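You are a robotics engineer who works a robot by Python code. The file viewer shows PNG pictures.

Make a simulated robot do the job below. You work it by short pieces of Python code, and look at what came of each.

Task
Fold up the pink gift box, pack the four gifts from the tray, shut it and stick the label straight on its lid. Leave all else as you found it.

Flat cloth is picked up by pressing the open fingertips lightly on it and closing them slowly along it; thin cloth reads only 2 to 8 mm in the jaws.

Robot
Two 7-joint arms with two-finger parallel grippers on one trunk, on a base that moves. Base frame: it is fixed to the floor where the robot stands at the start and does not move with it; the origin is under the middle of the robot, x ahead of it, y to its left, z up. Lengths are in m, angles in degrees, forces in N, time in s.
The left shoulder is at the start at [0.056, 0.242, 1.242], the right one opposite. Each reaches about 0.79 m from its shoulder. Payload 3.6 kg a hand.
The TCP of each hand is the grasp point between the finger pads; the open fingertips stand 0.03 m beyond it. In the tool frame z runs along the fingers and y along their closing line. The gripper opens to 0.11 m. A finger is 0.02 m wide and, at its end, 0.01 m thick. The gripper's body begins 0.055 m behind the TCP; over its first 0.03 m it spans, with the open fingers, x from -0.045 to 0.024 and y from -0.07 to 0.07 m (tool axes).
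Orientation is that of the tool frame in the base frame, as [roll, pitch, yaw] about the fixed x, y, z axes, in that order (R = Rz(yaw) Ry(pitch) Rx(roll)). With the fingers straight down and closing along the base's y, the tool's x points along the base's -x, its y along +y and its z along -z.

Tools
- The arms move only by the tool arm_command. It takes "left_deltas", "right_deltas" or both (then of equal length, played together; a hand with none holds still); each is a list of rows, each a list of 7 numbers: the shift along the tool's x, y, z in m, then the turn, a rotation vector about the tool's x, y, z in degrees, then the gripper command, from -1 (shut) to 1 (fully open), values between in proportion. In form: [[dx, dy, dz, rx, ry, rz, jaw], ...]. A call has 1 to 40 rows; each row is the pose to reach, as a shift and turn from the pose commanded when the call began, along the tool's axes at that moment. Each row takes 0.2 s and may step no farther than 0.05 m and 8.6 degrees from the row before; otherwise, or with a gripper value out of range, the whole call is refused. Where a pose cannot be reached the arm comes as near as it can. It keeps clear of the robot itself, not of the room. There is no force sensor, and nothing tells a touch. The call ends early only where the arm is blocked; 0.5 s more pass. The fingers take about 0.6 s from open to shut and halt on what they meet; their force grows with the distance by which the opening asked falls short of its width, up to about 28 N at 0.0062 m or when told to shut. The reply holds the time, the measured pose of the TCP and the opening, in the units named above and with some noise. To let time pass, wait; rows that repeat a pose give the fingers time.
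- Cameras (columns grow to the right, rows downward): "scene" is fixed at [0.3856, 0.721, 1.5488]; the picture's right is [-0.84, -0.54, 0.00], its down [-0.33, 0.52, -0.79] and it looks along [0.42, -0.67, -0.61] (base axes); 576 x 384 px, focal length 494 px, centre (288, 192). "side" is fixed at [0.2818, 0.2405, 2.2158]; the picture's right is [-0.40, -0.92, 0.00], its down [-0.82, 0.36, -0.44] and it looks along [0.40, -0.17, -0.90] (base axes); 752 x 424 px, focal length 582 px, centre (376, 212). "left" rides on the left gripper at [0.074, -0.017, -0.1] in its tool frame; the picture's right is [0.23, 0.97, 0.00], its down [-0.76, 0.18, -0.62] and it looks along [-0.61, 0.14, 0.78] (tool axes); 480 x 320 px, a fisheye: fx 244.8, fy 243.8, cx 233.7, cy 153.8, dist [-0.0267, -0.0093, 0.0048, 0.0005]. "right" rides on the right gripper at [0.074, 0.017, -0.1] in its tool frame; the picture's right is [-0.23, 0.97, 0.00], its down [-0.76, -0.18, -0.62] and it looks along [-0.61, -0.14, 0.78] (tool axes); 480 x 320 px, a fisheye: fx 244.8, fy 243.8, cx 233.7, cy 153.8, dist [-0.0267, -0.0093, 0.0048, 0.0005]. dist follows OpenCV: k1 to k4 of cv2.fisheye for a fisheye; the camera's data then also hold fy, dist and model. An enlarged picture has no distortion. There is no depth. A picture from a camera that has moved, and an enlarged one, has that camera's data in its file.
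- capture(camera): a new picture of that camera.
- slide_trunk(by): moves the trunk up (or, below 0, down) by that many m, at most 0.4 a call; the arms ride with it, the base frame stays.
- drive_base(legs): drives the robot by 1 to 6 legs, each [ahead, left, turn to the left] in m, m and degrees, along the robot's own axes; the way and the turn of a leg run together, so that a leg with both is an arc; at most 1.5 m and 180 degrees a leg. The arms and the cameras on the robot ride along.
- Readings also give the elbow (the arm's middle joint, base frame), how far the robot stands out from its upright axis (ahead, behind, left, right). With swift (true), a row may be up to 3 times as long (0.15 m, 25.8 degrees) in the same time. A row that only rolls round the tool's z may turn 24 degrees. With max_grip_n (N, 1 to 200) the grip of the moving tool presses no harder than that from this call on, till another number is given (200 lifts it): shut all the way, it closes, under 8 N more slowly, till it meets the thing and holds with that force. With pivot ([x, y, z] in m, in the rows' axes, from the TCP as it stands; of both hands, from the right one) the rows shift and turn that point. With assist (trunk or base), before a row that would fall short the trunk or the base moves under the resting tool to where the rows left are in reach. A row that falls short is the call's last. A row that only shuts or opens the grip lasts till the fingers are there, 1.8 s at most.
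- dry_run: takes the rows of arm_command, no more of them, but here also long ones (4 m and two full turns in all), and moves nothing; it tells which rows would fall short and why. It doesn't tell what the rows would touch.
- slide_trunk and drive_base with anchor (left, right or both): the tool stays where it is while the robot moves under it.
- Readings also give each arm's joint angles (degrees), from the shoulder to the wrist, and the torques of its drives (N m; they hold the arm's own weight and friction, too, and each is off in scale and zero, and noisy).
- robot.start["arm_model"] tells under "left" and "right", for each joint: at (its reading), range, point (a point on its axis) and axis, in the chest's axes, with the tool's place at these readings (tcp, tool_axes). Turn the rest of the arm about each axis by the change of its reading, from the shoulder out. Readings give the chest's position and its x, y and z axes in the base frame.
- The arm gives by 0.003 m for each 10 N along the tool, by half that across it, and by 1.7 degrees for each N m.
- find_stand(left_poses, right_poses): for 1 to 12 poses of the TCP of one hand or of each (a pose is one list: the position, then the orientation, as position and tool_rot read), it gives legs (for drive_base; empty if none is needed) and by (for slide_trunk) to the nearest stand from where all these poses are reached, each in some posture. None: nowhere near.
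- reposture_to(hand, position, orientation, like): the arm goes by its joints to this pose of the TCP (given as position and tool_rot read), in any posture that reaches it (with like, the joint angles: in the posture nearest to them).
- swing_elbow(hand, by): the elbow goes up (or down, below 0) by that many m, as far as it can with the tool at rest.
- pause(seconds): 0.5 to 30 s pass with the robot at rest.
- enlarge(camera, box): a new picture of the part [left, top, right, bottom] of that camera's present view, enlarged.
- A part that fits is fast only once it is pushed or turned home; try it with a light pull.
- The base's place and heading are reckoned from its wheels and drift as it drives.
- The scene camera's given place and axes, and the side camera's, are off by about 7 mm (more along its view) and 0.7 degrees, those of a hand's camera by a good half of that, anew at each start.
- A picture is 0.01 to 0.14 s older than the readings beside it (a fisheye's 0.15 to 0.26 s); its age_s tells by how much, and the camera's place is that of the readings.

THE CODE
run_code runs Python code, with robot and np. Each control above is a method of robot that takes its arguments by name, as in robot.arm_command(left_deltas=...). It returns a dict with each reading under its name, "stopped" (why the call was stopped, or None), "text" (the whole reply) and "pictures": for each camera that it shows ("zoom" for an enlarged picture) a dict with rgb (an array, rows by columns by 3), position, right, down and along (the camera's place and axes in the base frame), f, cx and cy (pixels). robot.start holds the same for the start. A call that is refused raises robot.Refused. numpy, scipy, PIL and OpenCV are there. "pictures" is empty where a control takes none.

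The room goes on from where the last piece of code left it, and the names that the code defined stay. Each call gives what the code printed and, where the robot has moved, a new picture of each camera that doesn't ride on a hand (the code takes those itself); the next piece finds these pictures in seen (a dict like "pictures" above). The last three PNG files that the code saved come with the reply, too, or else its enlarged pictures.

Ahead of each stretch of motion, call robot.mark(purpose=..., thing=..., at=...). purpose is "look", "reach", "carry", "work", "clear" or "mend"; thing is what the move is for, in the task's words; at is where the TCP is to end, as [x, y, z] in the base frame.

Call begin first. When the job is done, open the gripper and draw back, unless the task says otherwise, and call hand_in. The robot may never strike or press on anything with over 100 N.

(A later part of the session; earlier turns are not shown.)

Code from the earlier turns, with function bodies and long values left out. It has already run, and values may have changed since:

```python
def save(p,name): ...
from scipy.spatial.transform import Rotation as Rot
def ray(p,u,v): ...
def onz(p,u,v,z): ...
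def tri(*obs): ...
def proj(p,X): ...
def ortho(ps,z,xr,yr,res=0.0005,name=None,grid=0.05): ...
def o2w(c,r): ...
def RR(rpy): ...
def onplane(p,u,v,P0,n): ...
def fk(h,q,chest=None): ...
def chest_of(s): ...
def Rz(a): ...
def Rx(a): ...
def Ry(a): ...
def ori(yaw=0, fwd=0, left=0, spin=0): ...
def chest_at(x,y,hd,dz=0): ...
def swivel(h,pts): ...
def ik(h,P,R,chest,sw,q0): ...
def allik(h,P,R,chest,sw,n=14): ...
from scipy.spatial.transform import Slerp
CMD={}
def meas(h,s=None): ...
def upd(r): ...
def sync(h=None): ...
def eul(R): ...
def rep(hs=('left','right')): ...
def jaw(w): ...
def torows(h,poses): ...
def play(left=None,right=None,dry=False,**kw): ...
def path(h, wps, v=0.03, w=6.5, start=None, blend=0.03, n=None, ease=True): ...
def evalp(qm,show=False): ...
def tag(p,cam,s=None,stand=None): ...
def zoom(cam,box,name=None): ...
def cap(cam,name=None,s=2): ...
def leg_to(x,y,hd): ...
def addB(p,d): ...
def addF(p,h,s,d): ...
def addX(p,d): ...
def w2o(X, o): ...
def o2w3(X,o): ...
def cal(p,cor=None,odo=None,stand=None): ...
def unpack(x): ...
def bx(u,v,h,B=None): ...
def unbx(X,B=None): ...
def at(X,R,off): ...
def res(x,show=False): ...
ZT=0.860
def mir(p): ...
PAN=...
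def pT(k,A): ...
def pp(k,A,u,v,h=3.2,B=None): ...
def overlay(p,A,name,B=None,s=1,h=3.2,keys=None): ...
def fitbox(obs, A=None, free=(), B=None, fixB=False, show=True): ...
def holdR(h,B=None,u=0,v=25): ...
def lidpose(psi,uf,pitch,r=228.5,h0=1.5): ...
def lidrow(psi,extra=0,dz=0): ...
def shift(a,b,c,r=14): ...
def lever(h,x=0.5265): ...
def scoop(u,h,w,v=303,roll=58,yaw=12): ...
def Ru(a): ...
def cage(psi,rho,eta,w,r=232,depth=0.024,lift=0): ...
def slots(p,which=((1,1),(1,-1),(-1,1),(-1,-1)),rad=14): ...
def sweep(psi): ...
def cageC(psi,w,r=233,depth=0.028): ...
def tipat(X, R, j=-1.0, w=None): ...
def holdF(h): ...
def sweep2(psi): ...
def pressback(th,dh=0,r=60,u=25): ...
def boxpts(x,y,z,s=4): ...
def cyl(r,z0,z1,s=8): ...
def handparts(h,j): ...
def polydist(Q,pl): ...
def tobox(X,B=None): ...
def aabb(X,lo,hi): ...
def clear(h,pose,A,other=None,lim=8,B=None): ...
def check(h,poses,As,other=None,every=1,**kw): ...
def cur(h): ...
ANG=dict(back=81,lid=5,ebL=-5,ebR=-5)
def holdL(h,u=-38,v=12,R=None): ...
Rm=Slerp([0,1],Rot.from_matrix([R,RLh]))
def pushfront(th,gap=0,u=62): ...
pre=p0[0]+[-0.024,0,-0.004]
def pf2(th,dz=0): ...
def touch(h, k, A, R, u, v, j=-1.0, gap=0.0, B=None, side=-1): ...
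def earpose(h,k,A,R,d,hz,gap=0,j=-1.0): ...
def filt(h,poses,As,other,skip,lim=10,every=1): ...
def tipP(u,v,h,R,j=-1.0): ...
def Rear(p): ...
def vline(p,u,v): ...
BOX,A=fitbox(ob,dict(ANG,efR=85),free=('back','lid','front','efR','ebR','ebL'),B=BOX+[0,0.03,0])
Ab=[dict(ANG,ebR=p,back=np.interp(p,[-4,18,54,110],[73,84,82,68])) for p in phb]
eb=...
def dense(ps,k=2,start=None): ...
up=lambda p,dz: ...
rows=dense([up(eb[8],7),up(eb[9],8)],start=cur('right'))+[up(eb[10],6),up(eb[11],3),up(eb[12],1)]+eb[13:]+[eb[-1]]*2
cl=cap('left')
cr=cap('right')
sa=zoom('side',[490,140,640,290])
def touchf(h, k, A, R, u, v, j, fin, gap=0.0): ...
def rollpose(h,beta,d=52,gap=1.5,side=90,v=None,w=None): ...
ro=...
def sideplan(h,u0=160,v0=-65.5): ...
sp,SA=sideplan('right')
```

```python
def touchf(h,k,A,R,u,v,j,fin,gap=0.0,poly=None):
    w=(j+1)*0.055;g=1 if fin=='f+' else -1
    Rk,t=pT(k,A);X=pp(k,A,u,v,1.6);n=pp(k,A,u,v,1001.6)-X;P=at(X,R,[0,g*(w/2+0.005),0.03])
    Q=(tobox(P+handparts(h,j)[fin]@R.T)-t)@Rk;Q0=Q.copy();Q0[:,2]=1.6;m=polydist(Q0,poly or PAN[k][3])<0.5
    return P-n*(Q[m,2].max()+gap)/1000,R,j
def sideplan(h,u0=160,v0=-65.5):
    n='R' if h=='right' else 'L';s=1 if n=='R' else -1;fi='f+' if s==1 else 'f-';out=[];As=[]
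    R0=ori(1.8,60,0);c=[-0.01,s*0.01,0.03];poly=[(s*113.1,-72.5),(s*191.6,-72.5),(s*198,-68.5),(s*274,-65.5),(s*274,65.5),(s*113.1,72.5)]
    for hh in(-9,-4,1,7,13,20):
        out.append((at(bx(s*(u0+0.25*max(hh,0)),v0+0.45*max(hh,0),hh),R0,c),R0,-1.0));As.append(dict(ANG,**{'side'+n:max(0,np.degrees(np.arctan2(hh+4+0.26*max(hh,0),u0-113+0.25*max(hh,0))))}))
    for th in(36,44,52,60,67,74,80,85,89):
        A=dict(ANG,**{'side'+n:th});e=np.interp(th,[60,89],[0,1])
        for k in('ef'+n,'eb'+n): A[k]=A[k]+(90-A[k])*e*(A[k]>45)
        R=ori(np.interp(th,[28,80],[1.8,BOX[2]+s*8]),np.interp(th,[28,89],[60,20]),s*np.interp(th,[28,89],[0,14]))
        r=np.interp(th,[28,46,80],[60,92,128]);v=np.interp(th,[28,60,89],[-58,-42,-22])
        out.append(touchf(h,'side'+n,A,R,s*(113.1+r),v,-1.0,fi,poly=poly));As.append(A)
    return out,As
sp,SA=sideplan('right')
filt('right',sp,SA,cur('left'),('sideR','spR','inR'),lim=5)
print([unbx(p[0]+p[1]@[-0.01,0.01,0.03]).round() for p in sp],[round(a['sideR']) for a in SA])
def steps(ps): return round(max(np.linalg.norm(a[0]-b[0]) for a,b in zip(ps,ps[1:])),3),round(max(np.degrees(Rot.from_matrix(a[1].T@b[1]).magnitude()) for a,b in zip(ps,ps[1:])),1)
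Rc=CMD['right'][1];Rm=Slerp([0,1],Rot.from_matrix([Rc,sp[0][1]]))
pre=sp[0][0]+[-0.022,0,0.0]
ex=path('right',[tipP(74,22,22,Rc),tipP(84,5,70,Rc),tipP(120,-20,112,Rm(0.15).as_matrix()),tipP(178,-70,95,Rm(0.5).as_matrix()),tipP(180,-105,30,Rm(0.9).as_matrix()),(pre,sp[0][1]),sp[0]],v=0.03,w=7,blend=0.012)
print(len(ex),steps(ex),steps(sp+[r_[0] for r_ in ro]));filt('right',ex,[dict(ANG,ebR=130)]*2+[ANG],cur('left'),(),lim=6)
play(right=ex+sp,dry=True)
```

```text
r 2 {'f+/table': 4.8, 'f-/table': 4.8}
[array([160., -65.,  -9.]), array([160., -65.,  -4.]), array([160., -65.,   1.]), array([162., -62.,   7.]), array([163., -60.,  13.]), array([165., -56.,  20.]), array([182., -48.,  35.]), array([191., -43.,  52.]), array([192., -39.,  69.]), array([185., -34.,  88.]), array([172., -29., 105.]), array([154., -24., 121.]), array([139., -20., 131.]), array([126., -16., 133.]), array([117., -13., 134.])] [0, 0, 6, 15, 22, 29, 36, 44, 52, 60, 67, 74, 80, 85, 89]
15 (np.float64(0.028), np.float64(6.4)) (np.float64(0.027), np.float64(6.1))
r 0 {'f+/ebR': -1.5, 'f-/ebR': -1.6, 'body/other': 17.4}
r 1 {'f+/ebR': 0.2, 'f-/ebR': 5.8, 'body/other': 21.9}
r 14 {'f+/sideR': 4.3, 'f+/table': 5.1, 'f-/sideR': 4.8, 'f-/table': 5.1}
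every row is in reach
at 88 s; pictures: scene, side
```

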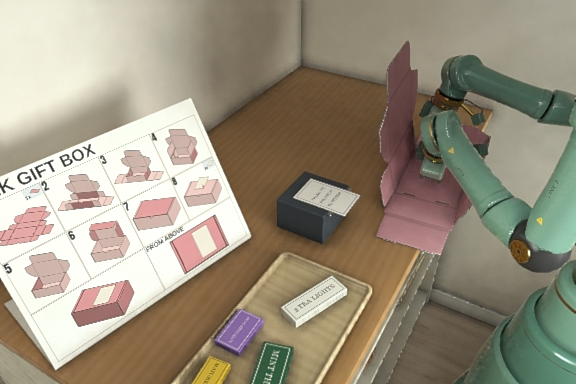

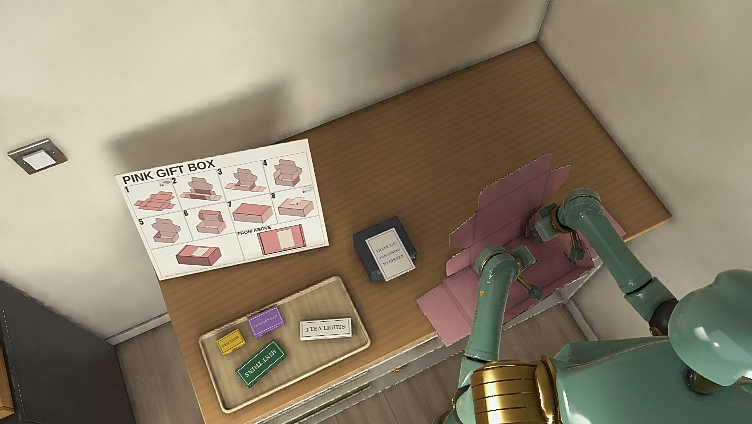

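```python
robot.mark(purpose='reach',thing='right side wall of the pink gift box',at=list(map(float,ex[-1][0])))
play(right=ex);rep()
cl=cap('left');overlay(cl,ANG,'a.png',s=2)
cr=cap('right');overlay(cr,ANG,'b.png',s=2)
sa=zoom('side',[510,160,650,290]);overlay(sa,ANG,'c.png')
```

```text
left P [ 0.5975 -0.2699  0.8917] err mm [-1.4  3.7  4.3] rot err [-0.1 -0.2  0.1] open 0.0 
    q [  4.   1. -15. 108.  54. -98.  74.] elb [0.344, 0.0006, 0.989] tq [5.86, -1.37, -2.1, 3.83, 0.08, -0.05, -0.05]
right P [ 0.5238 -0.4693  0.8556] err mm [-1.7  0.1 -1.7] rot err [-0.2 -0.   0.1] open 0.0 
    q [-13.  13. -20. 106.  13. -30.   9.] elb [0.0748, -0.4821, 1.0028] tq [3.7, 0.47, 1.04, 5.34, -0.04, 0.49, 0.08]
at 91 s; pictures: scene, side, a.png, b.png, c.png
```

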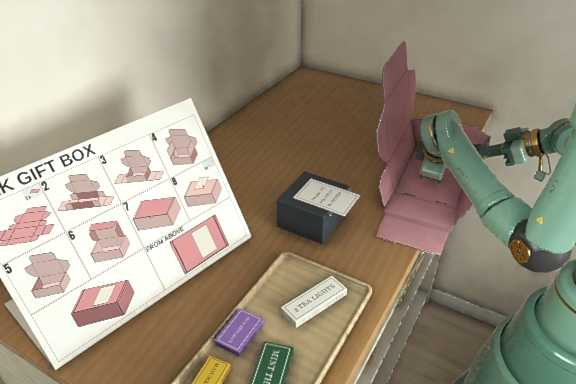

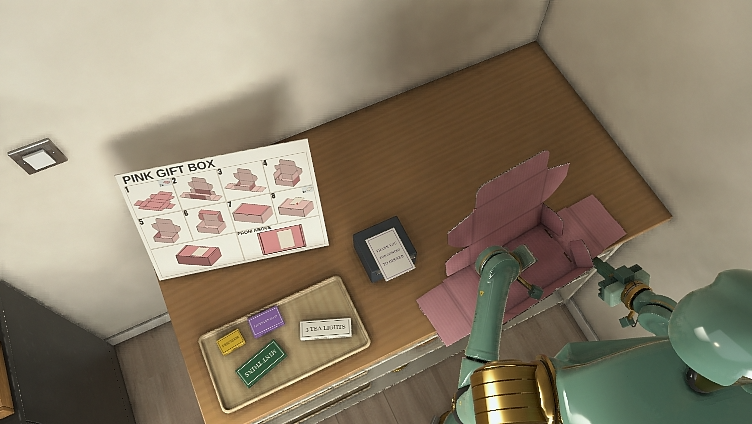

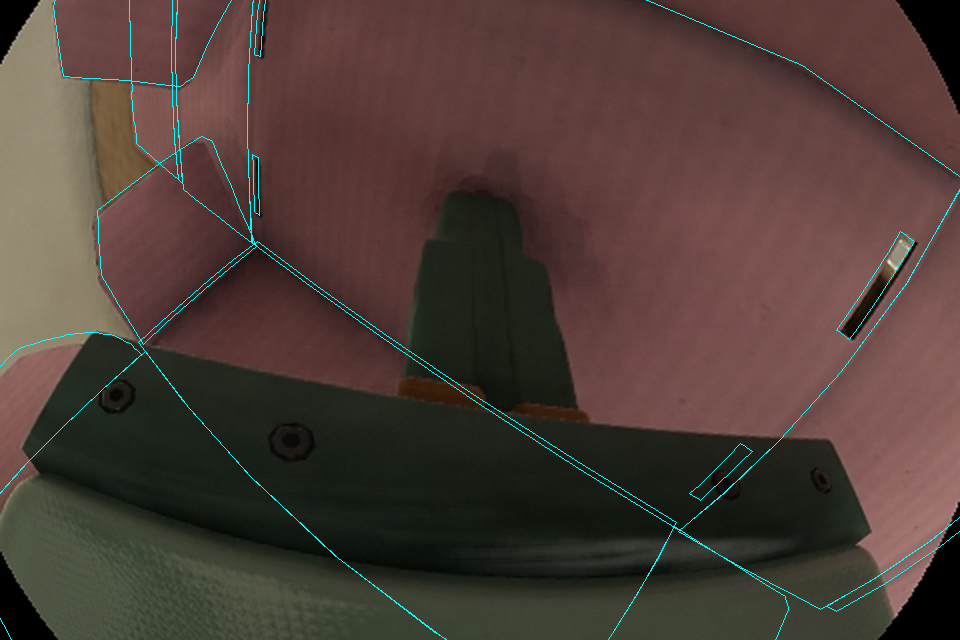

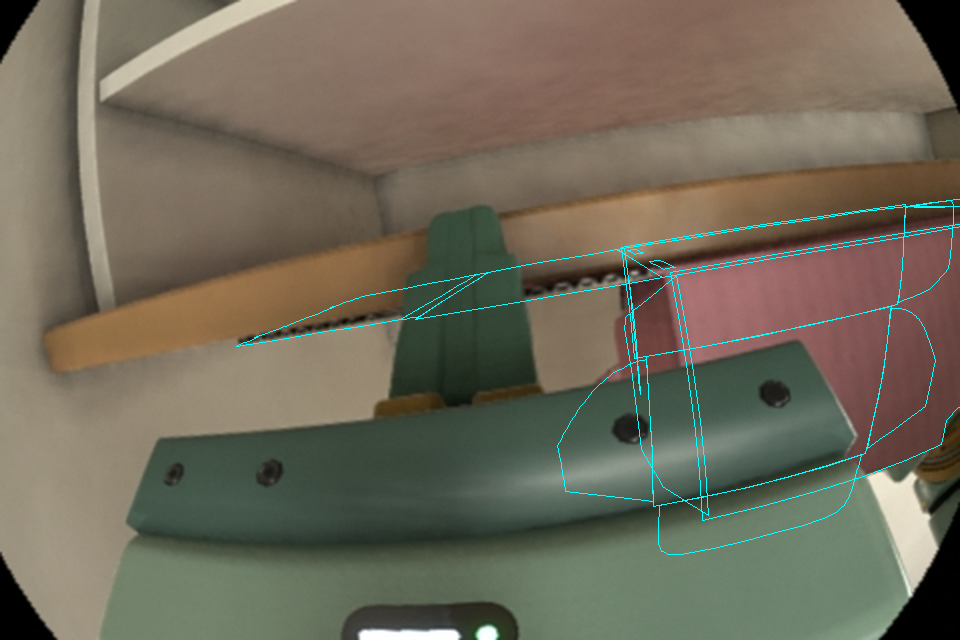

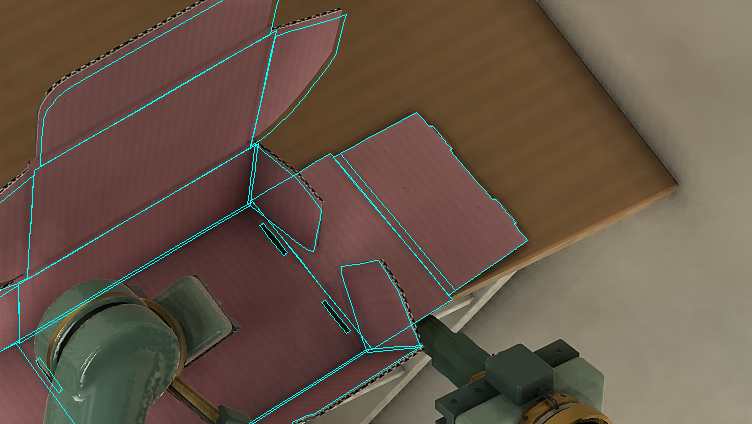

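```python
rows=[(p[0]+[0.002,0,0],p[1],p[2]) for p in sp[1:]]
robot.mark(purpose='work',thing='right side wall of the pink gift box',at=list(map(float,rows[-1][0])))
play(right=rows,left=[(CMD['left'][0]+[0,0,-0.001],CMD['left'][1],-1.0)]);rep()
cl=cap('left');overlay(cl,SA[-1],'a.png',s=2)
cr=cap('right');overlay(cr,SA[-1],'b.png',s=2)
sa=zoom('side',[510,160,650,290]);overlay(sa,SA[-1],'c.png')
```

```text
left P [ 0.5988 -0.2716  0.893 ] err mm [-0.1  2.   6.6] rot err [-0.5 -0.5  0.2] open 0.0 
    q [  4.   1. -15. 108.  54. -97.  74.] elb [0.3461, 0.0002, 0.9913] tq [3.01, 0.56, -1.62, 2.63, -0.1, -1.21, 0.04]
right P [ 0.587  -0.4291  1.0138] err mm [-2.6  0.2 -1.8] rot err [-0.2 -0.2 -0.2] open 0.0 
    q [  35.   17.  -34.  108.   89. -124.   58.] elb [0.2943, -0.579, 1.0512] tq [13.9, 0.21, 3.88, 3.61, 0.04, 0.27, -0.07]
at 95 s; pictures: scene, side, a.png, b.png, c.png
```

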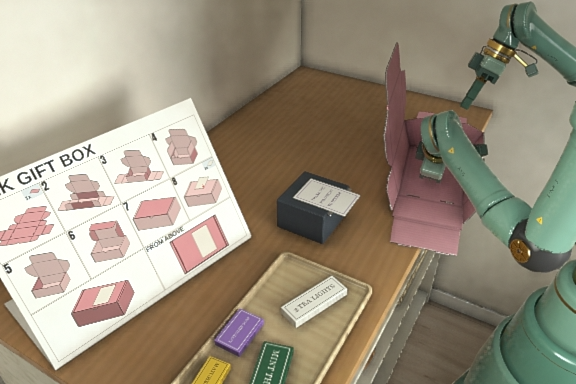

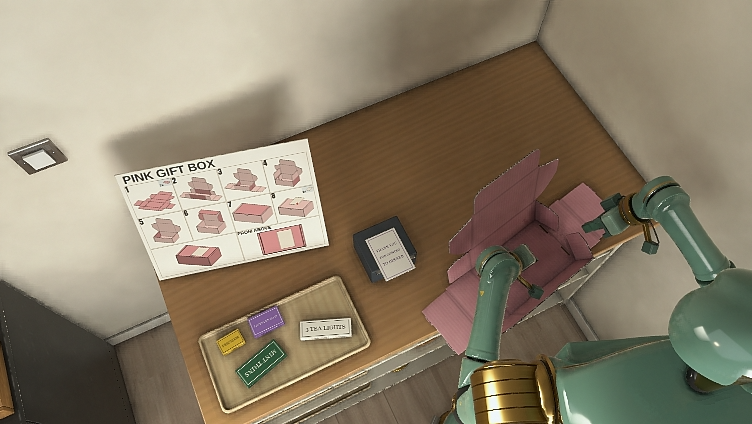

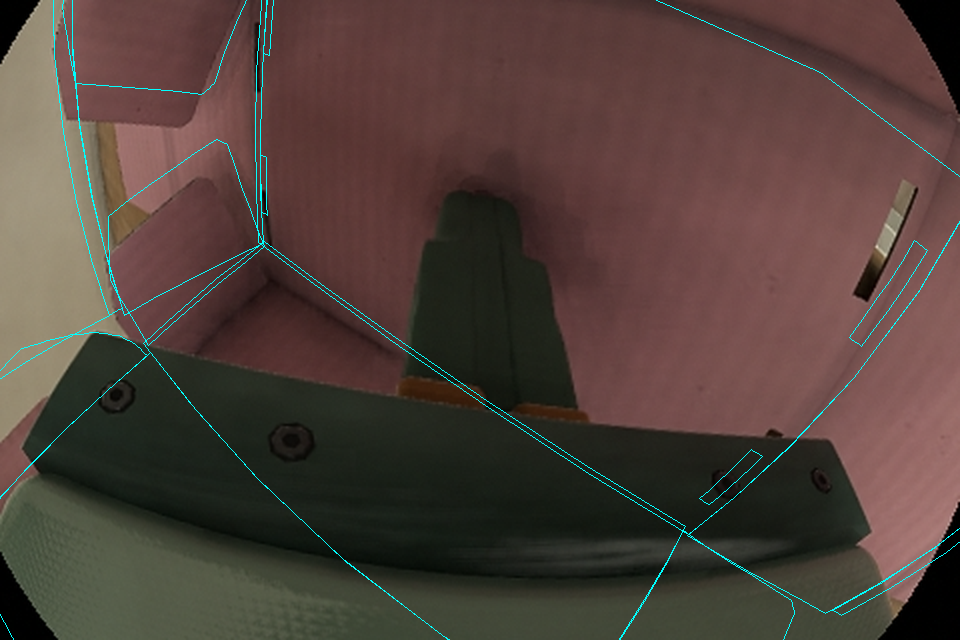

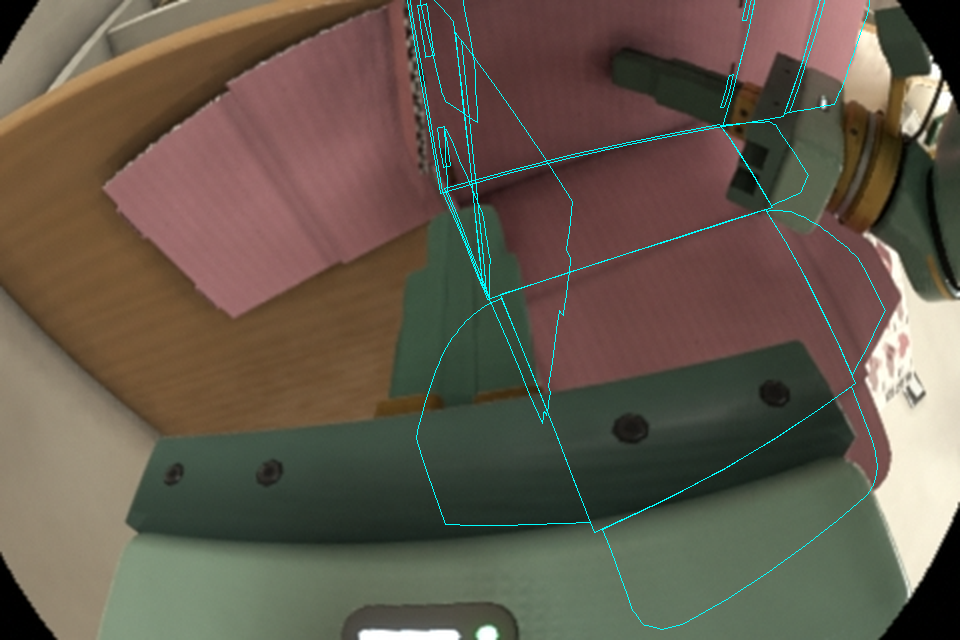

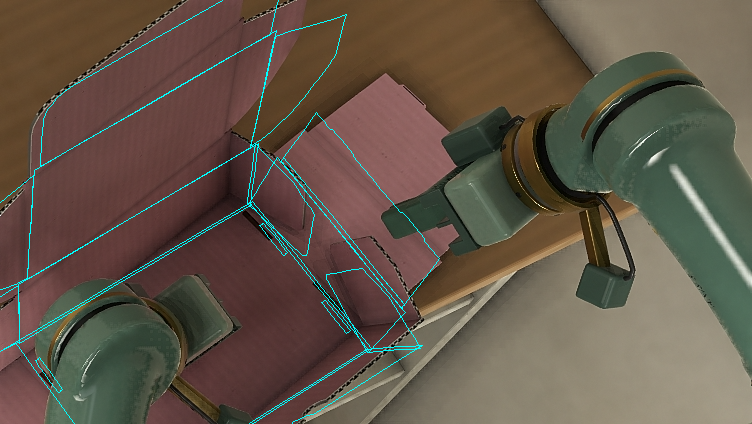

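```python
import inspect
from PIL import Image
sc=robot.capture(camera='scene')['pictures']['scene']; sd=robot.capture(camera='side')['pictures']['side']
Image.fromarray(sc['rgb']).resize((1152,768),Image.LANCZOS).save('sc.png')
Image.fromarray(sd['rgb']).resize((1504,848),Image.LANCZOS).save('sd.png')
rep()
```

```text
left P [ 0.5988 -0.2716  0.893 ] err mm [-0.1  2.   6.6] rot err [-0.5 -0.5  0.2] open 0.0 
    q [  4.   1. -15. 108.  54. -97.  74.] elb [0.3461, 0.0002, 0.9913] tq [3.01, 0.56, -1.62, 2.63, -0.1, -1.21, 0.04]
right P [ 0.587  -0.4291  1.0138] err mm [-2.6  0.2 -1.8] rot err [-0.2 -0.2 -0.2] open 0.0 
    q [  35.   17.  -34.  108.   89. -124.   58.] elb [0.2943, -0.579, 1.0512] tq [13.9, 0.21, 3.88, 3.61, 0.04, 0.27, -0.07]
at 95 s; pictures: sc.png, sd.png
```

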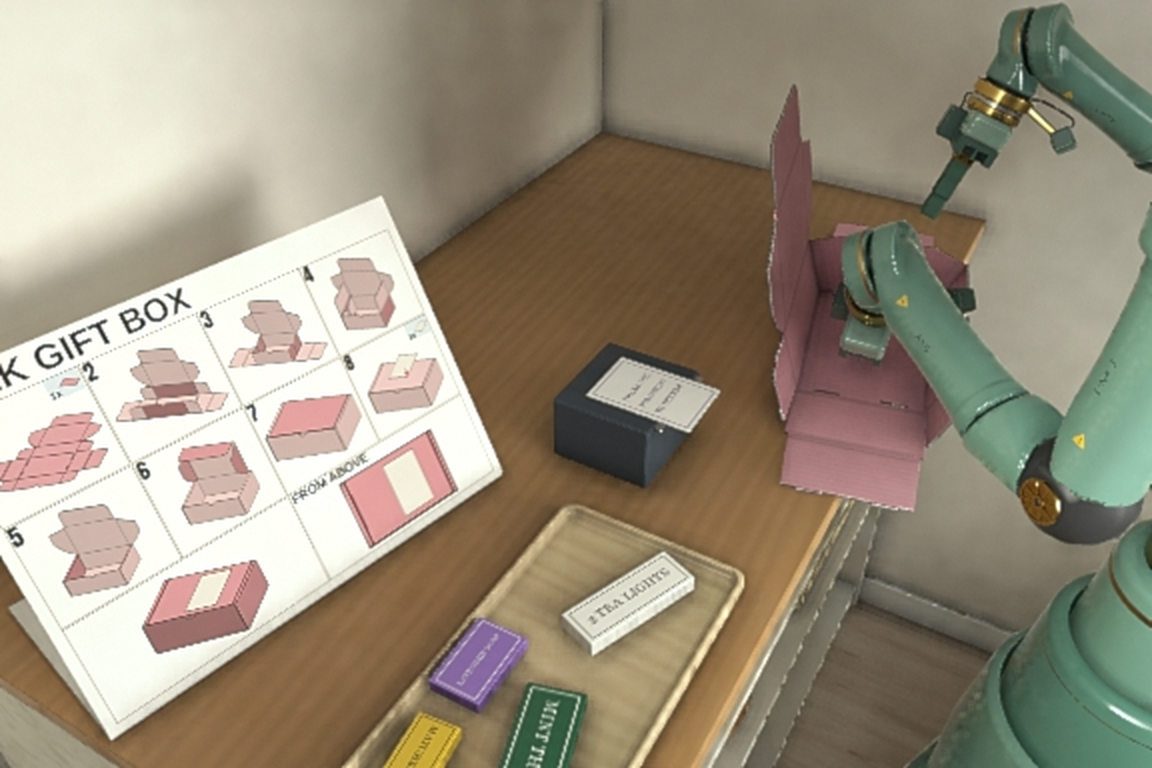

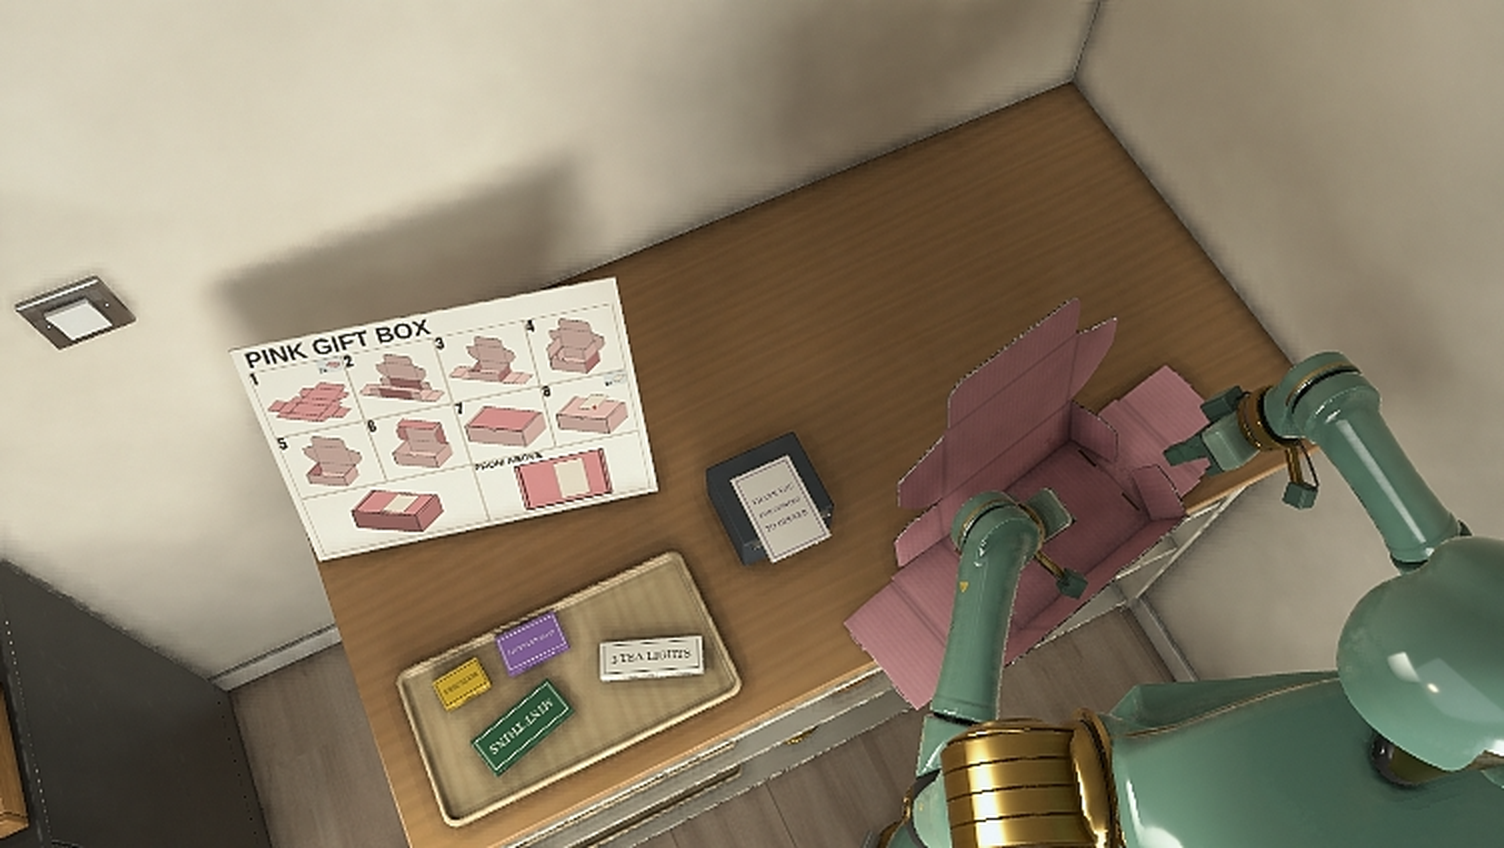

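```python
sa=zoom('side',[410,135,650,365],'sa.png')
cl=cap('left','cl.png');cr=cap('right','cr.png')
print(sa['rgb'].shape)
```

```text
(424, 752, 3)
at 95 s; pictures: sa.png, cl.png, cr.png
```

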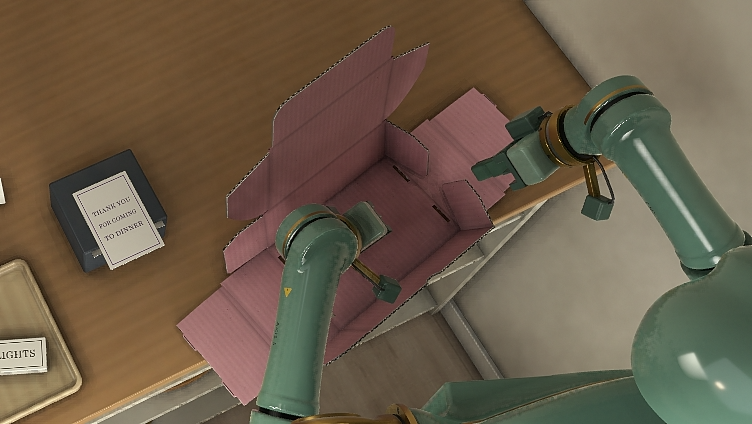

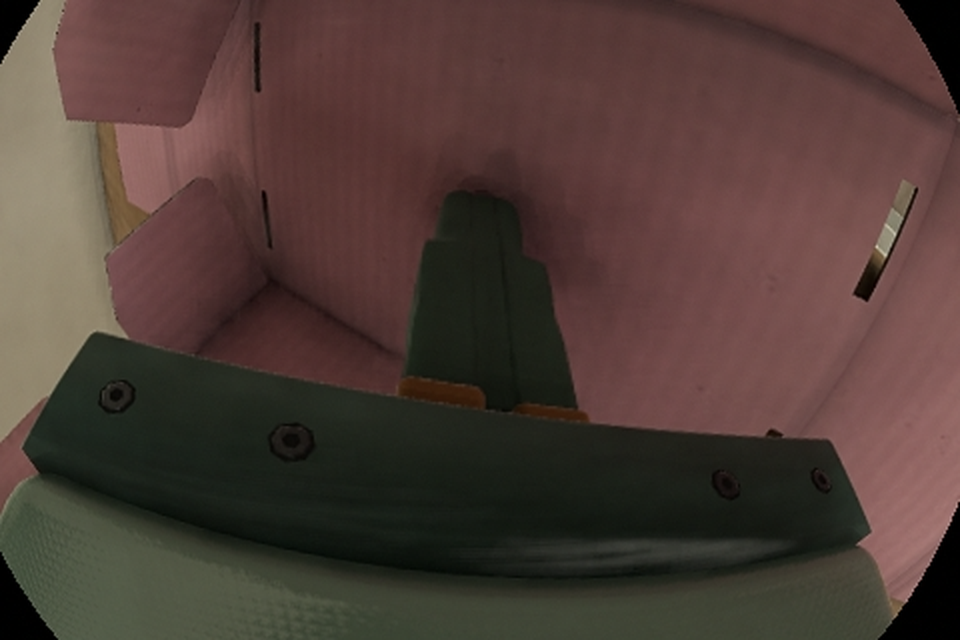

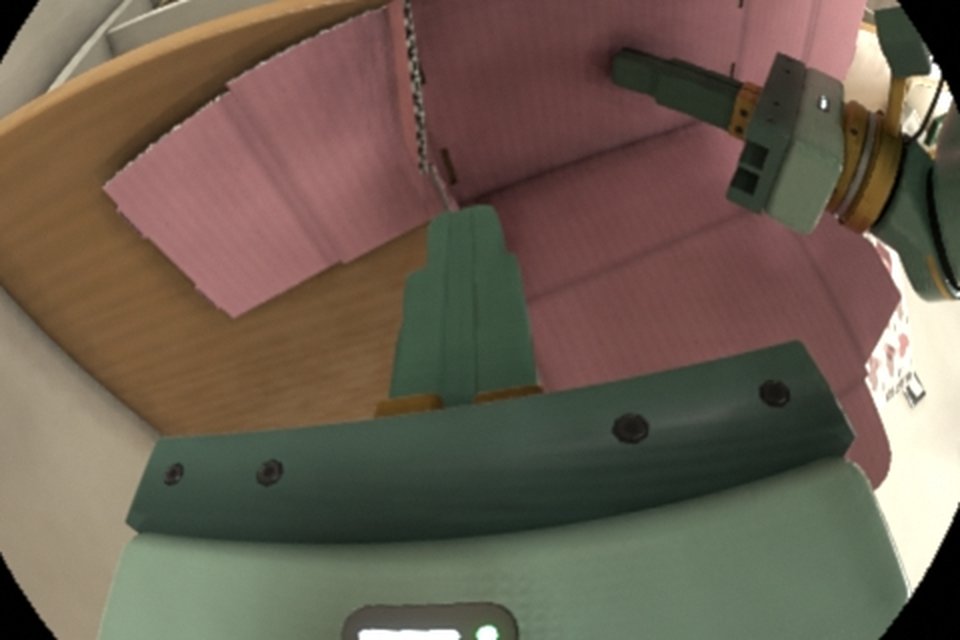

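```python
obs=[(sa,'inL',(-274,65.5),(177.5,326)),(sa,'inL',(-274,-65.5),(246,405.5)),(sa,'inR',(274,65.5),(475,88)),
 (cr,'inR',(274,-65.5),(103/2-.25,188/2-.25)),(cr,'inR',(274,65.5),(234/2-.25,317/2-.25)),(cr,'sideR',(191.6,72.5),(343/2-.25,263/2-.25)),(cr,'sideR',(191.6,-72.5),(228/2-.25,82/2-.25))]
B,A=fitbox(obs,ANG,B=np.array([0.60,-0.29,16]))
BOX=B.copy()
obs2=slots(cl,((1,1),(1,-1)))
B,A=fitbox(obs+obs2,ANG);BOX=B.copy()
overlay(sa,ANG,'sa.png',s=2);overlay(cl,ANG,'cl.png',s=2);overlay(cr,ANG,'cr.png',s=2)
print(unbx(meas('left')[0]+meas('left')[1]@[0,0,0.03]))
for u in(-274,-190,-113,113,190,274):
    X=bx(u,-70,0);print(u,(0.557-0.031*(X[1]+0.32)-X[0])*1000)
```

```text
box [ 0.6067 -0.296  15.1457] {} res [  1.7  -1.8   2.2  -1.8  -9.3   1.6   5.   -6.1   0.4 -10.3  -0.5  -1.8  -0.1   3.2]
slot 1 1 [105.2  35.6   3.2] [ 3.7 29.5  0. ]
slot 1 -1 [103.9 -40.6   3.2] [ 3.7 29.6  0. ]
box [ 0.6051 -0.2953 14.9546] {} res [  1.4  -0.9   1.5  -0.6  -8.1   3.7   4.5  -8.2  -0.2 -11.7  -0.5  -3.2   0.1   1.1  -0.3   0.1  -0.8   1.3]
[-7.4748 -0.9174  8.3375]
-274 81.78780661906026
-190 62.627156917132275
-113 45.06322802369833
113 -6.4880437933935164
190 -24.05197268682746
274 -43.21262238875545
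at 95 s; pictures: sa.png, cl.png, cr.png
```

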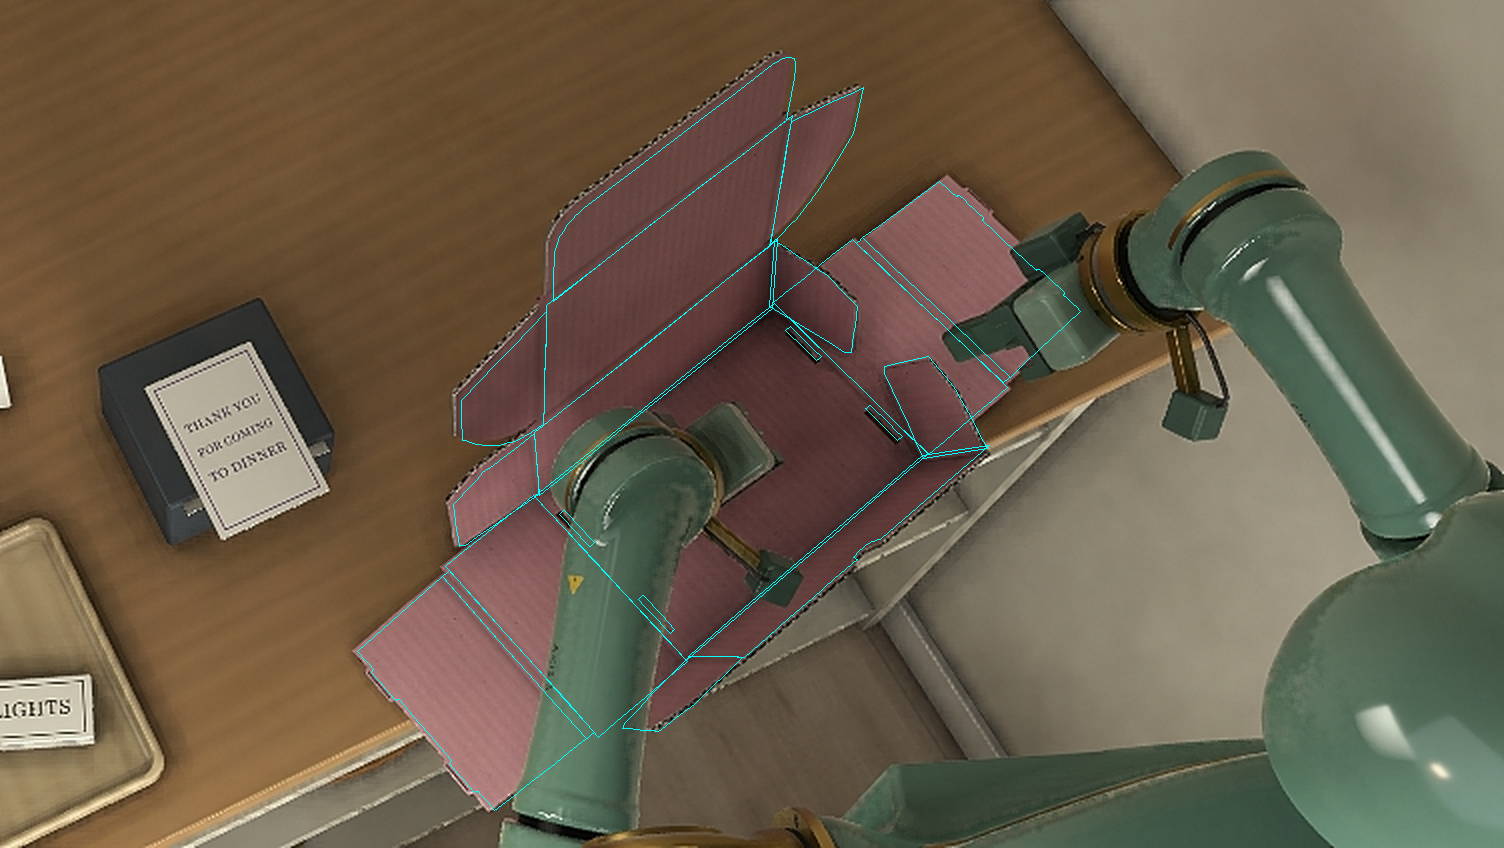

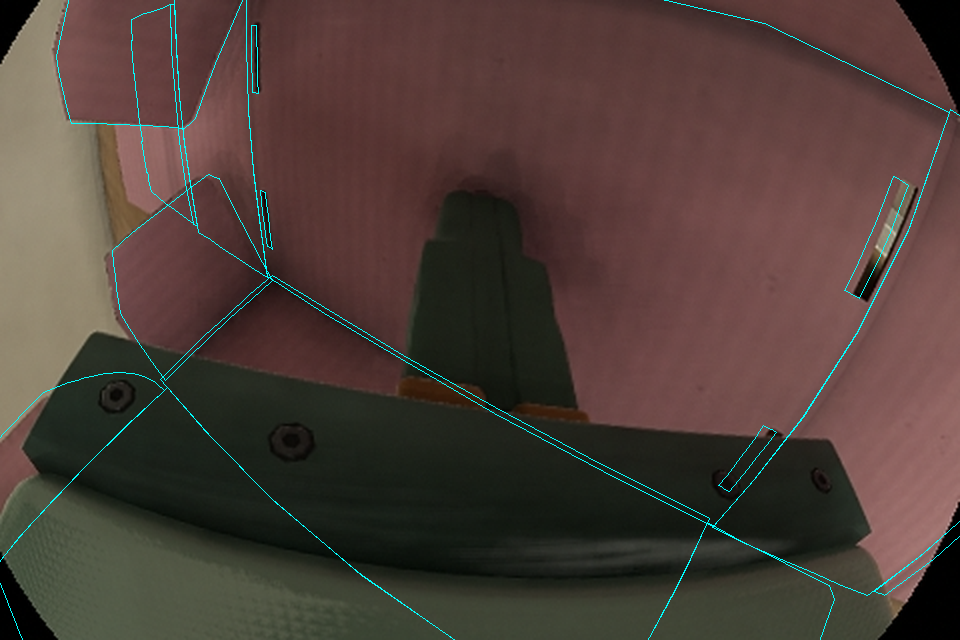

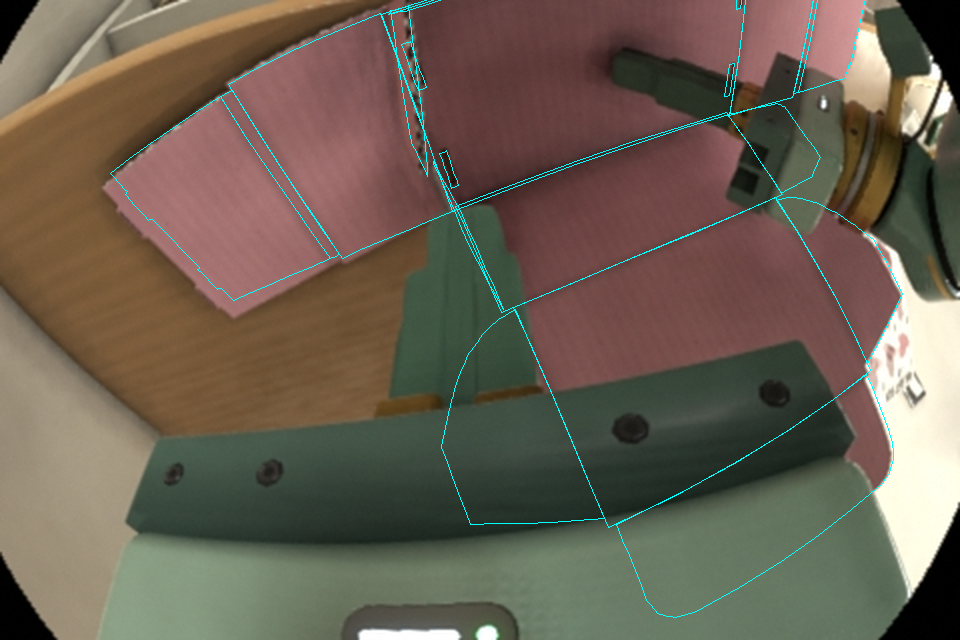

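```python
B,A=fitbox(obs+obs2,ANG,free=('sideR',))
B,A2=fitbox(obs+obs2,ANG,free=('sideR','inR'))
BOX=B.copy()
for a in (A,A2): print(unbx(pp('inR',a,274,-65,0)),unbx(pp('sideR',a,191,-65,0)))
z1=zoom('right',[20,20,240,180],'z1.png')
overlay(z1,A2,'z1.png',s=2)
z2=zoom('scene',[390,90,500,163],'z2.png');overlay(z2,A2,'z2.png',s=2,keys=['sideR','spR','inR','ebR','efR'])
```

```text
box [ 0.603  -0.2944 14.491 ] {'sideR': 6.3} res [ 0.4 -0.7 -0.3  0.3 -0.5 -1.1  0.1 -0.9 -0.2 -0.2  0.8  0.5  0.2  0.9  0.1 -2.   0.1 -1.3]
box [ 0.6032 -0.2945 14.5112] {'sideR': 5.1, 'inR': 2.7} res [ 0.4 -0.8 -0.3  0.2 -0.6 -1.4  0.2 -0.6 -0.1  0.1  0.4 -0.4  0.2  0.6  0.1 -1.8 -0.  -1.1]
[273.2032 -65.      17.6725] [190.7048 -65.       8.5612]
[273.1745 -65.      17.9058] [190.8337 -65.       6.933 ]
at 95 s; pictures: z1.png, z2.png
```

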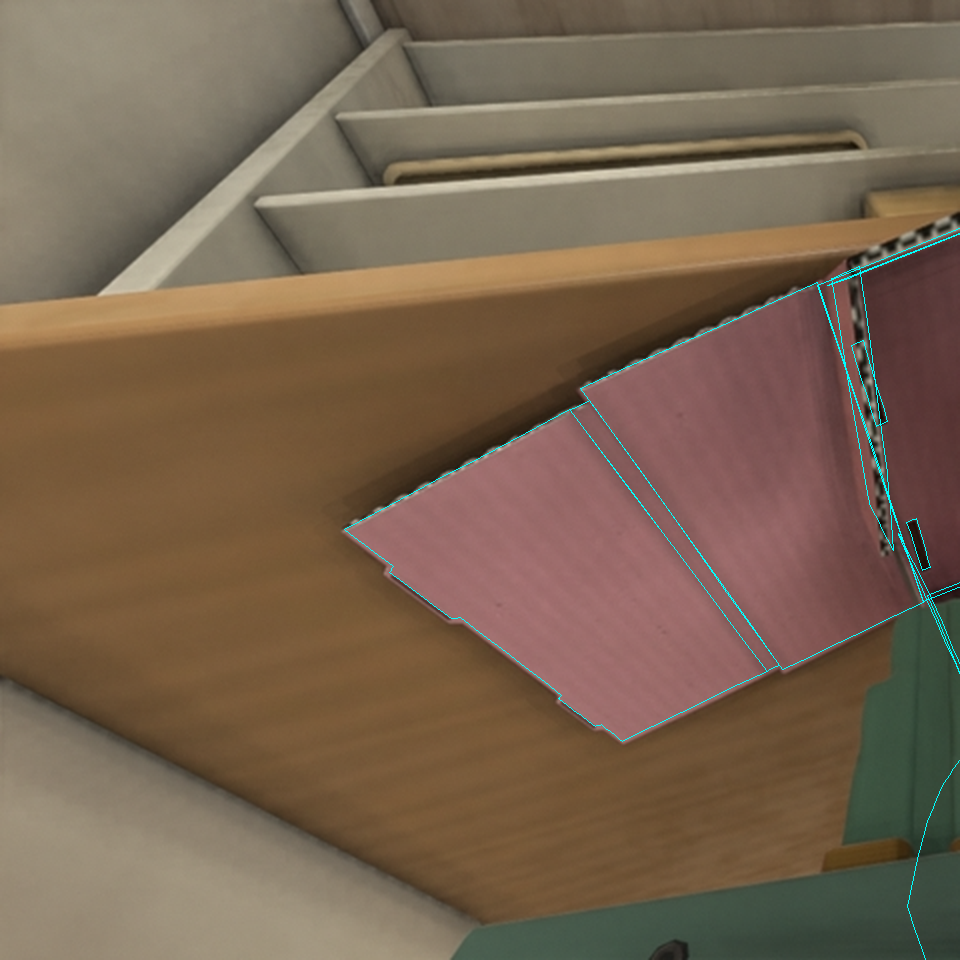

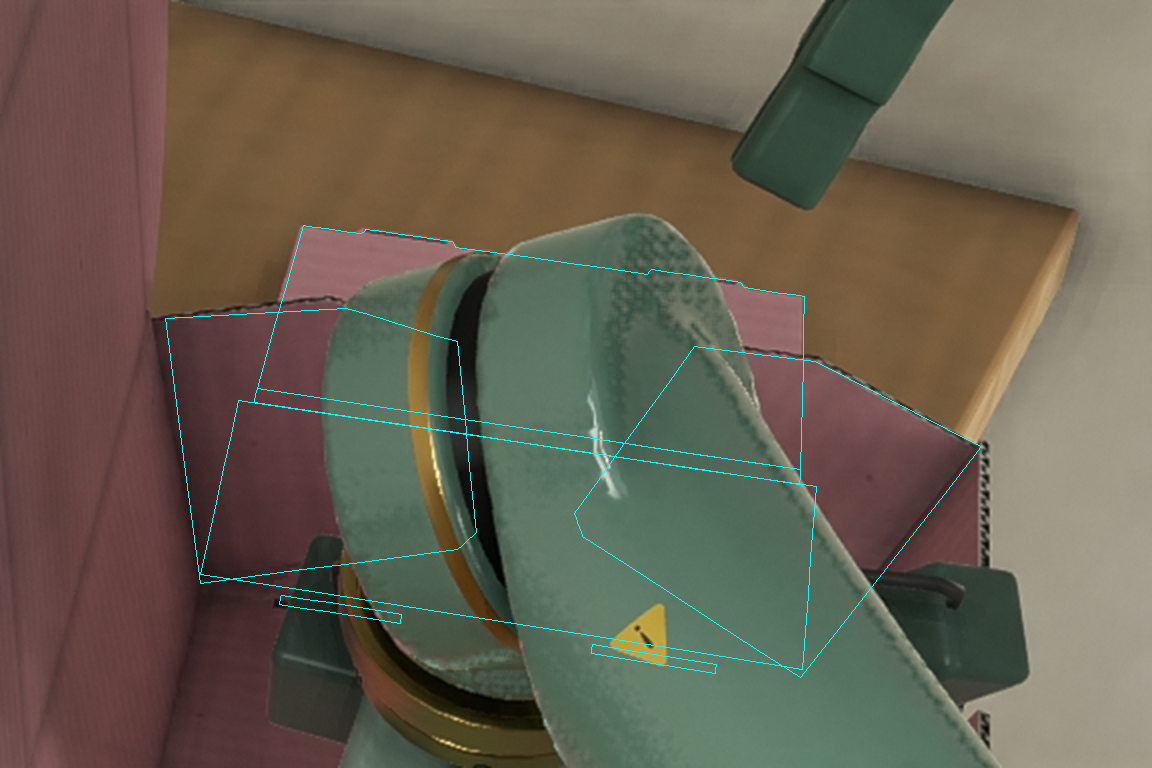

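```python
BOX=np.array([0.6031,-0.2944,14.5]);ANG['sideR']=6.0;ANG['inR']=0.7
def sA(n,side,beta,A=None):
    A=dict(A or ANG);A['side'+n]=side;A['sp'+n]=beta/2;A['in'+n]=beta/2;return A
def uh(k,A,u,hh): 
    U=unbx(pp(k,A,u,0,hh));return np.array([abs(U[0]),U[2]])
def alongv(h,c,rho,w,vt,pitch=90,dyaw=0):
    # c: (|u|,h) of the middle between the fingertips; rho: closing line's angle
    s=1 if h=='right' else -1;R=ori(BOX[2]+dyaw,pitch,0,s*rho)
    return at(bx(s*c[0],vt,c[1]),R,[0,0,0.03]),R,jaw(w/1000)
def cage2(h,side,beta,rho=None,w=None,d=66,r0=73,gap=0,vt=-30,pitch=90):
    n='R' if h=='right' else 'L';s=1 if n=='R' else -1;A=sA(n,side,beta)
    Xo=uh('in'+n,A,s*(198.3+d),0)
    if rho is None:
        for r,t in((r0,0),(r0-10,10)):
            Xi=uh('side'+n,A,s*(113.1+r),3.2+gap);D=Xo-Xi;L=np.sqrt(D@D-400);rho=np.degrees(np.arctan2(D[1],D[0])-np.arctan2(20,L));w=L-t
            if rho<side: break
    e=np.array([np.cos(np.radians(rho)),np.sin(np.radians(rho))]);m=np.array([-e[1],e[0]])
    return alongv(h,Xo-10*m-w/2*e,rho,w,vt,pitch),A,rho,w
for sb in((18,0),(18,25),(22,50),(35,75),(55,92)):
    p,A,rho,w=cage2('right',*sb);print(sb,round(rho),round(w),unbx(p[0]).round())
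def ins(vt,pitch=84,rho=-84,w=40,u=255,hlow=1.3):
    R=ori(BOX[2],pitch,0,rho);P=at(bx(u,vt,0),R,[0,-(w/2+5)/1000,0.03]);j=jaw(w/1000)
    z=(P+handparts('right',j)['f-']@R.T)[:,2].min();return P+[0,0,ZT+hlow/1000-z],R,j
p0=ins(-80);p1=ins(-46)
print(p0[0],p1[0],clear('right',p0,ANG,cur('left'),lim=15),clear('right',p1,ANG,cur('left'),lim=15))
mid=(p0[0]+[-0.025,0.02,0.06],ori(BOX[2],70,0,-62),p0[2])
a1=path('right',[mid,p0],v=0.03,w=7.5)
check('right',a1,ANG,cur('left'),lim=12)
print(len(a1));r=play(right=a1,dry=True)
print({k:(v['range'] if isinstance(v,dict) else 0) for k,v in enumerate(robot.start['arm_model']['right']['joints'])} if 'joints' in robot.start['arm_model']['right'] else robot.start['arm_model']['right'])
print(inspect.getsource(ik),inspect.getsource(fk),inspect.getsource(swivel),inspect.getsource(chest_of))
```

```text
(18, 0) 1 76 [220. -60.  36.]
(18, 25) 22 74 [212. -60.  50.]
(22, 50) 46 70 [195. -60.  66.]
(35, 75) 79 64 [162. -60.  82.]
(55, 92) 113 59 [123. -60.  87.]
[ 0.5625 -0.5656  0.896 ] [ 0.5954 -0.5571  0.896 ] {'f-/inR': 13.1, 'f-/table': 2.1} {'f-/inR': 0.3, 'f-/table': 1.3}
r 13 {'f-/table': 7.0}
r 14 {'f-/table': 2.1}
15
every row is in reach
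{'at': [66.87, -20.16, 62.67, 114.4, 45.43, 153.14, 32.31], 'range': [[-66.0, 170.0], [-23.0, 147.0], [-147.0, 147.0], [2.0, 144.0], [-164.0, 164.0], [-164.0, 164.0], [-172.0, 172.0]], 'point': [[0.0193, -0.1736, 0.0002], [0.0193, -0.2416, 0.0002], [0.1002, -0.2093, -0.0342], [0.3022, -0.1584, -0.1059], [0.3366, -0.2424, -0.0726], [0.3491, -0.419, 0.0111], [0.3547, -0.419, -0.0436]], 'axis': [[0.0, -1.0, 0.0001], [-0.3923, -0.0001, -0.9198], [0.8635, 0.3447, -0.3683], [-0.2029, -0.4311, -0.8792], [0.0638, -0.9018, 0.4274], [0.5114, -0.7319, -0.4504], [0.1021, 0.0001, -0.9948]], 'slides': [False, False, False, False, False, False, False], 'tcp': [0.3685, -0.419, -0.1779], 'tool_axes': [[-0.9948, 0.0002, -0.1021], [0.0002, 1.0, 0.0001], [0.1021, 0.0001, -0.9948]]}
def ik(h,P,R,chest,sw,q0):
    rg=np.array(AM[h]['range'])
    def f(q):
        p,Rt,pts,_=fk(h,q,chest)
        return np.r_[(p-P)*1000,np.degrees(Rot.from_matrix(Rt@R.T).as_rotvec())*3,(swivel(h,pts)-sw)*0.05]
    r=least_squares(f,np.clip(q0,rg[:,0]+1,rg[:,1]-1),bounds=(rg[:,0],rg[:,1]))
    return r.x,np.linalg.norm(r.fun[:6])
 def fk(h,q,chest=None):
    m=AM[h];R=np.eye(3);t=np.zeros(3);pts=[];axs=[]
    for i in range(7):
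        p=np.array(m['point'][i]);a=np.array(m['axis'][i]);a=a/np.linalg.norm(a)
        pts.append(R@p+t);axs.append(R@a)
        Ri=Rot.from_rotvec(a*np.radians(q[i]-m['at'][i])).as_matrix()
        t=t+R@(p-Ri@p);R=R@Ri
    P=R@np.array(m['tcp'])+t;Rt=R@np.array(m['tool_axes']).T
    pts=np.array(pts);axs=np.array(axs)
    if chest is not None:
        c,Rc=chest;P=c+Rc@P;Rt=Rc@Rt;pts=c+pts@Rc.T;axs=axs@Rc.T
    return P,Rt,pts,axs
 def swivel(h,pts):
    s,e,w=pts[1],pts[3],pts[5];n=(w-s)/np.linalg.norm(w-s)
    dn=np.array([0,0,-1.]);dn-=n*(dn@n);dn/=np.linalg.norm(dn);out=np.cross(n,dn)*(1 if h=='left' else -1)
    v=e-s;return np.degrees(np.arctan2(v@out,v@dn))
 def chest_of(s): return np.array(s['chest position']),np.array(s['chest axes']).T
at 95 s; pictures: scene, side
```

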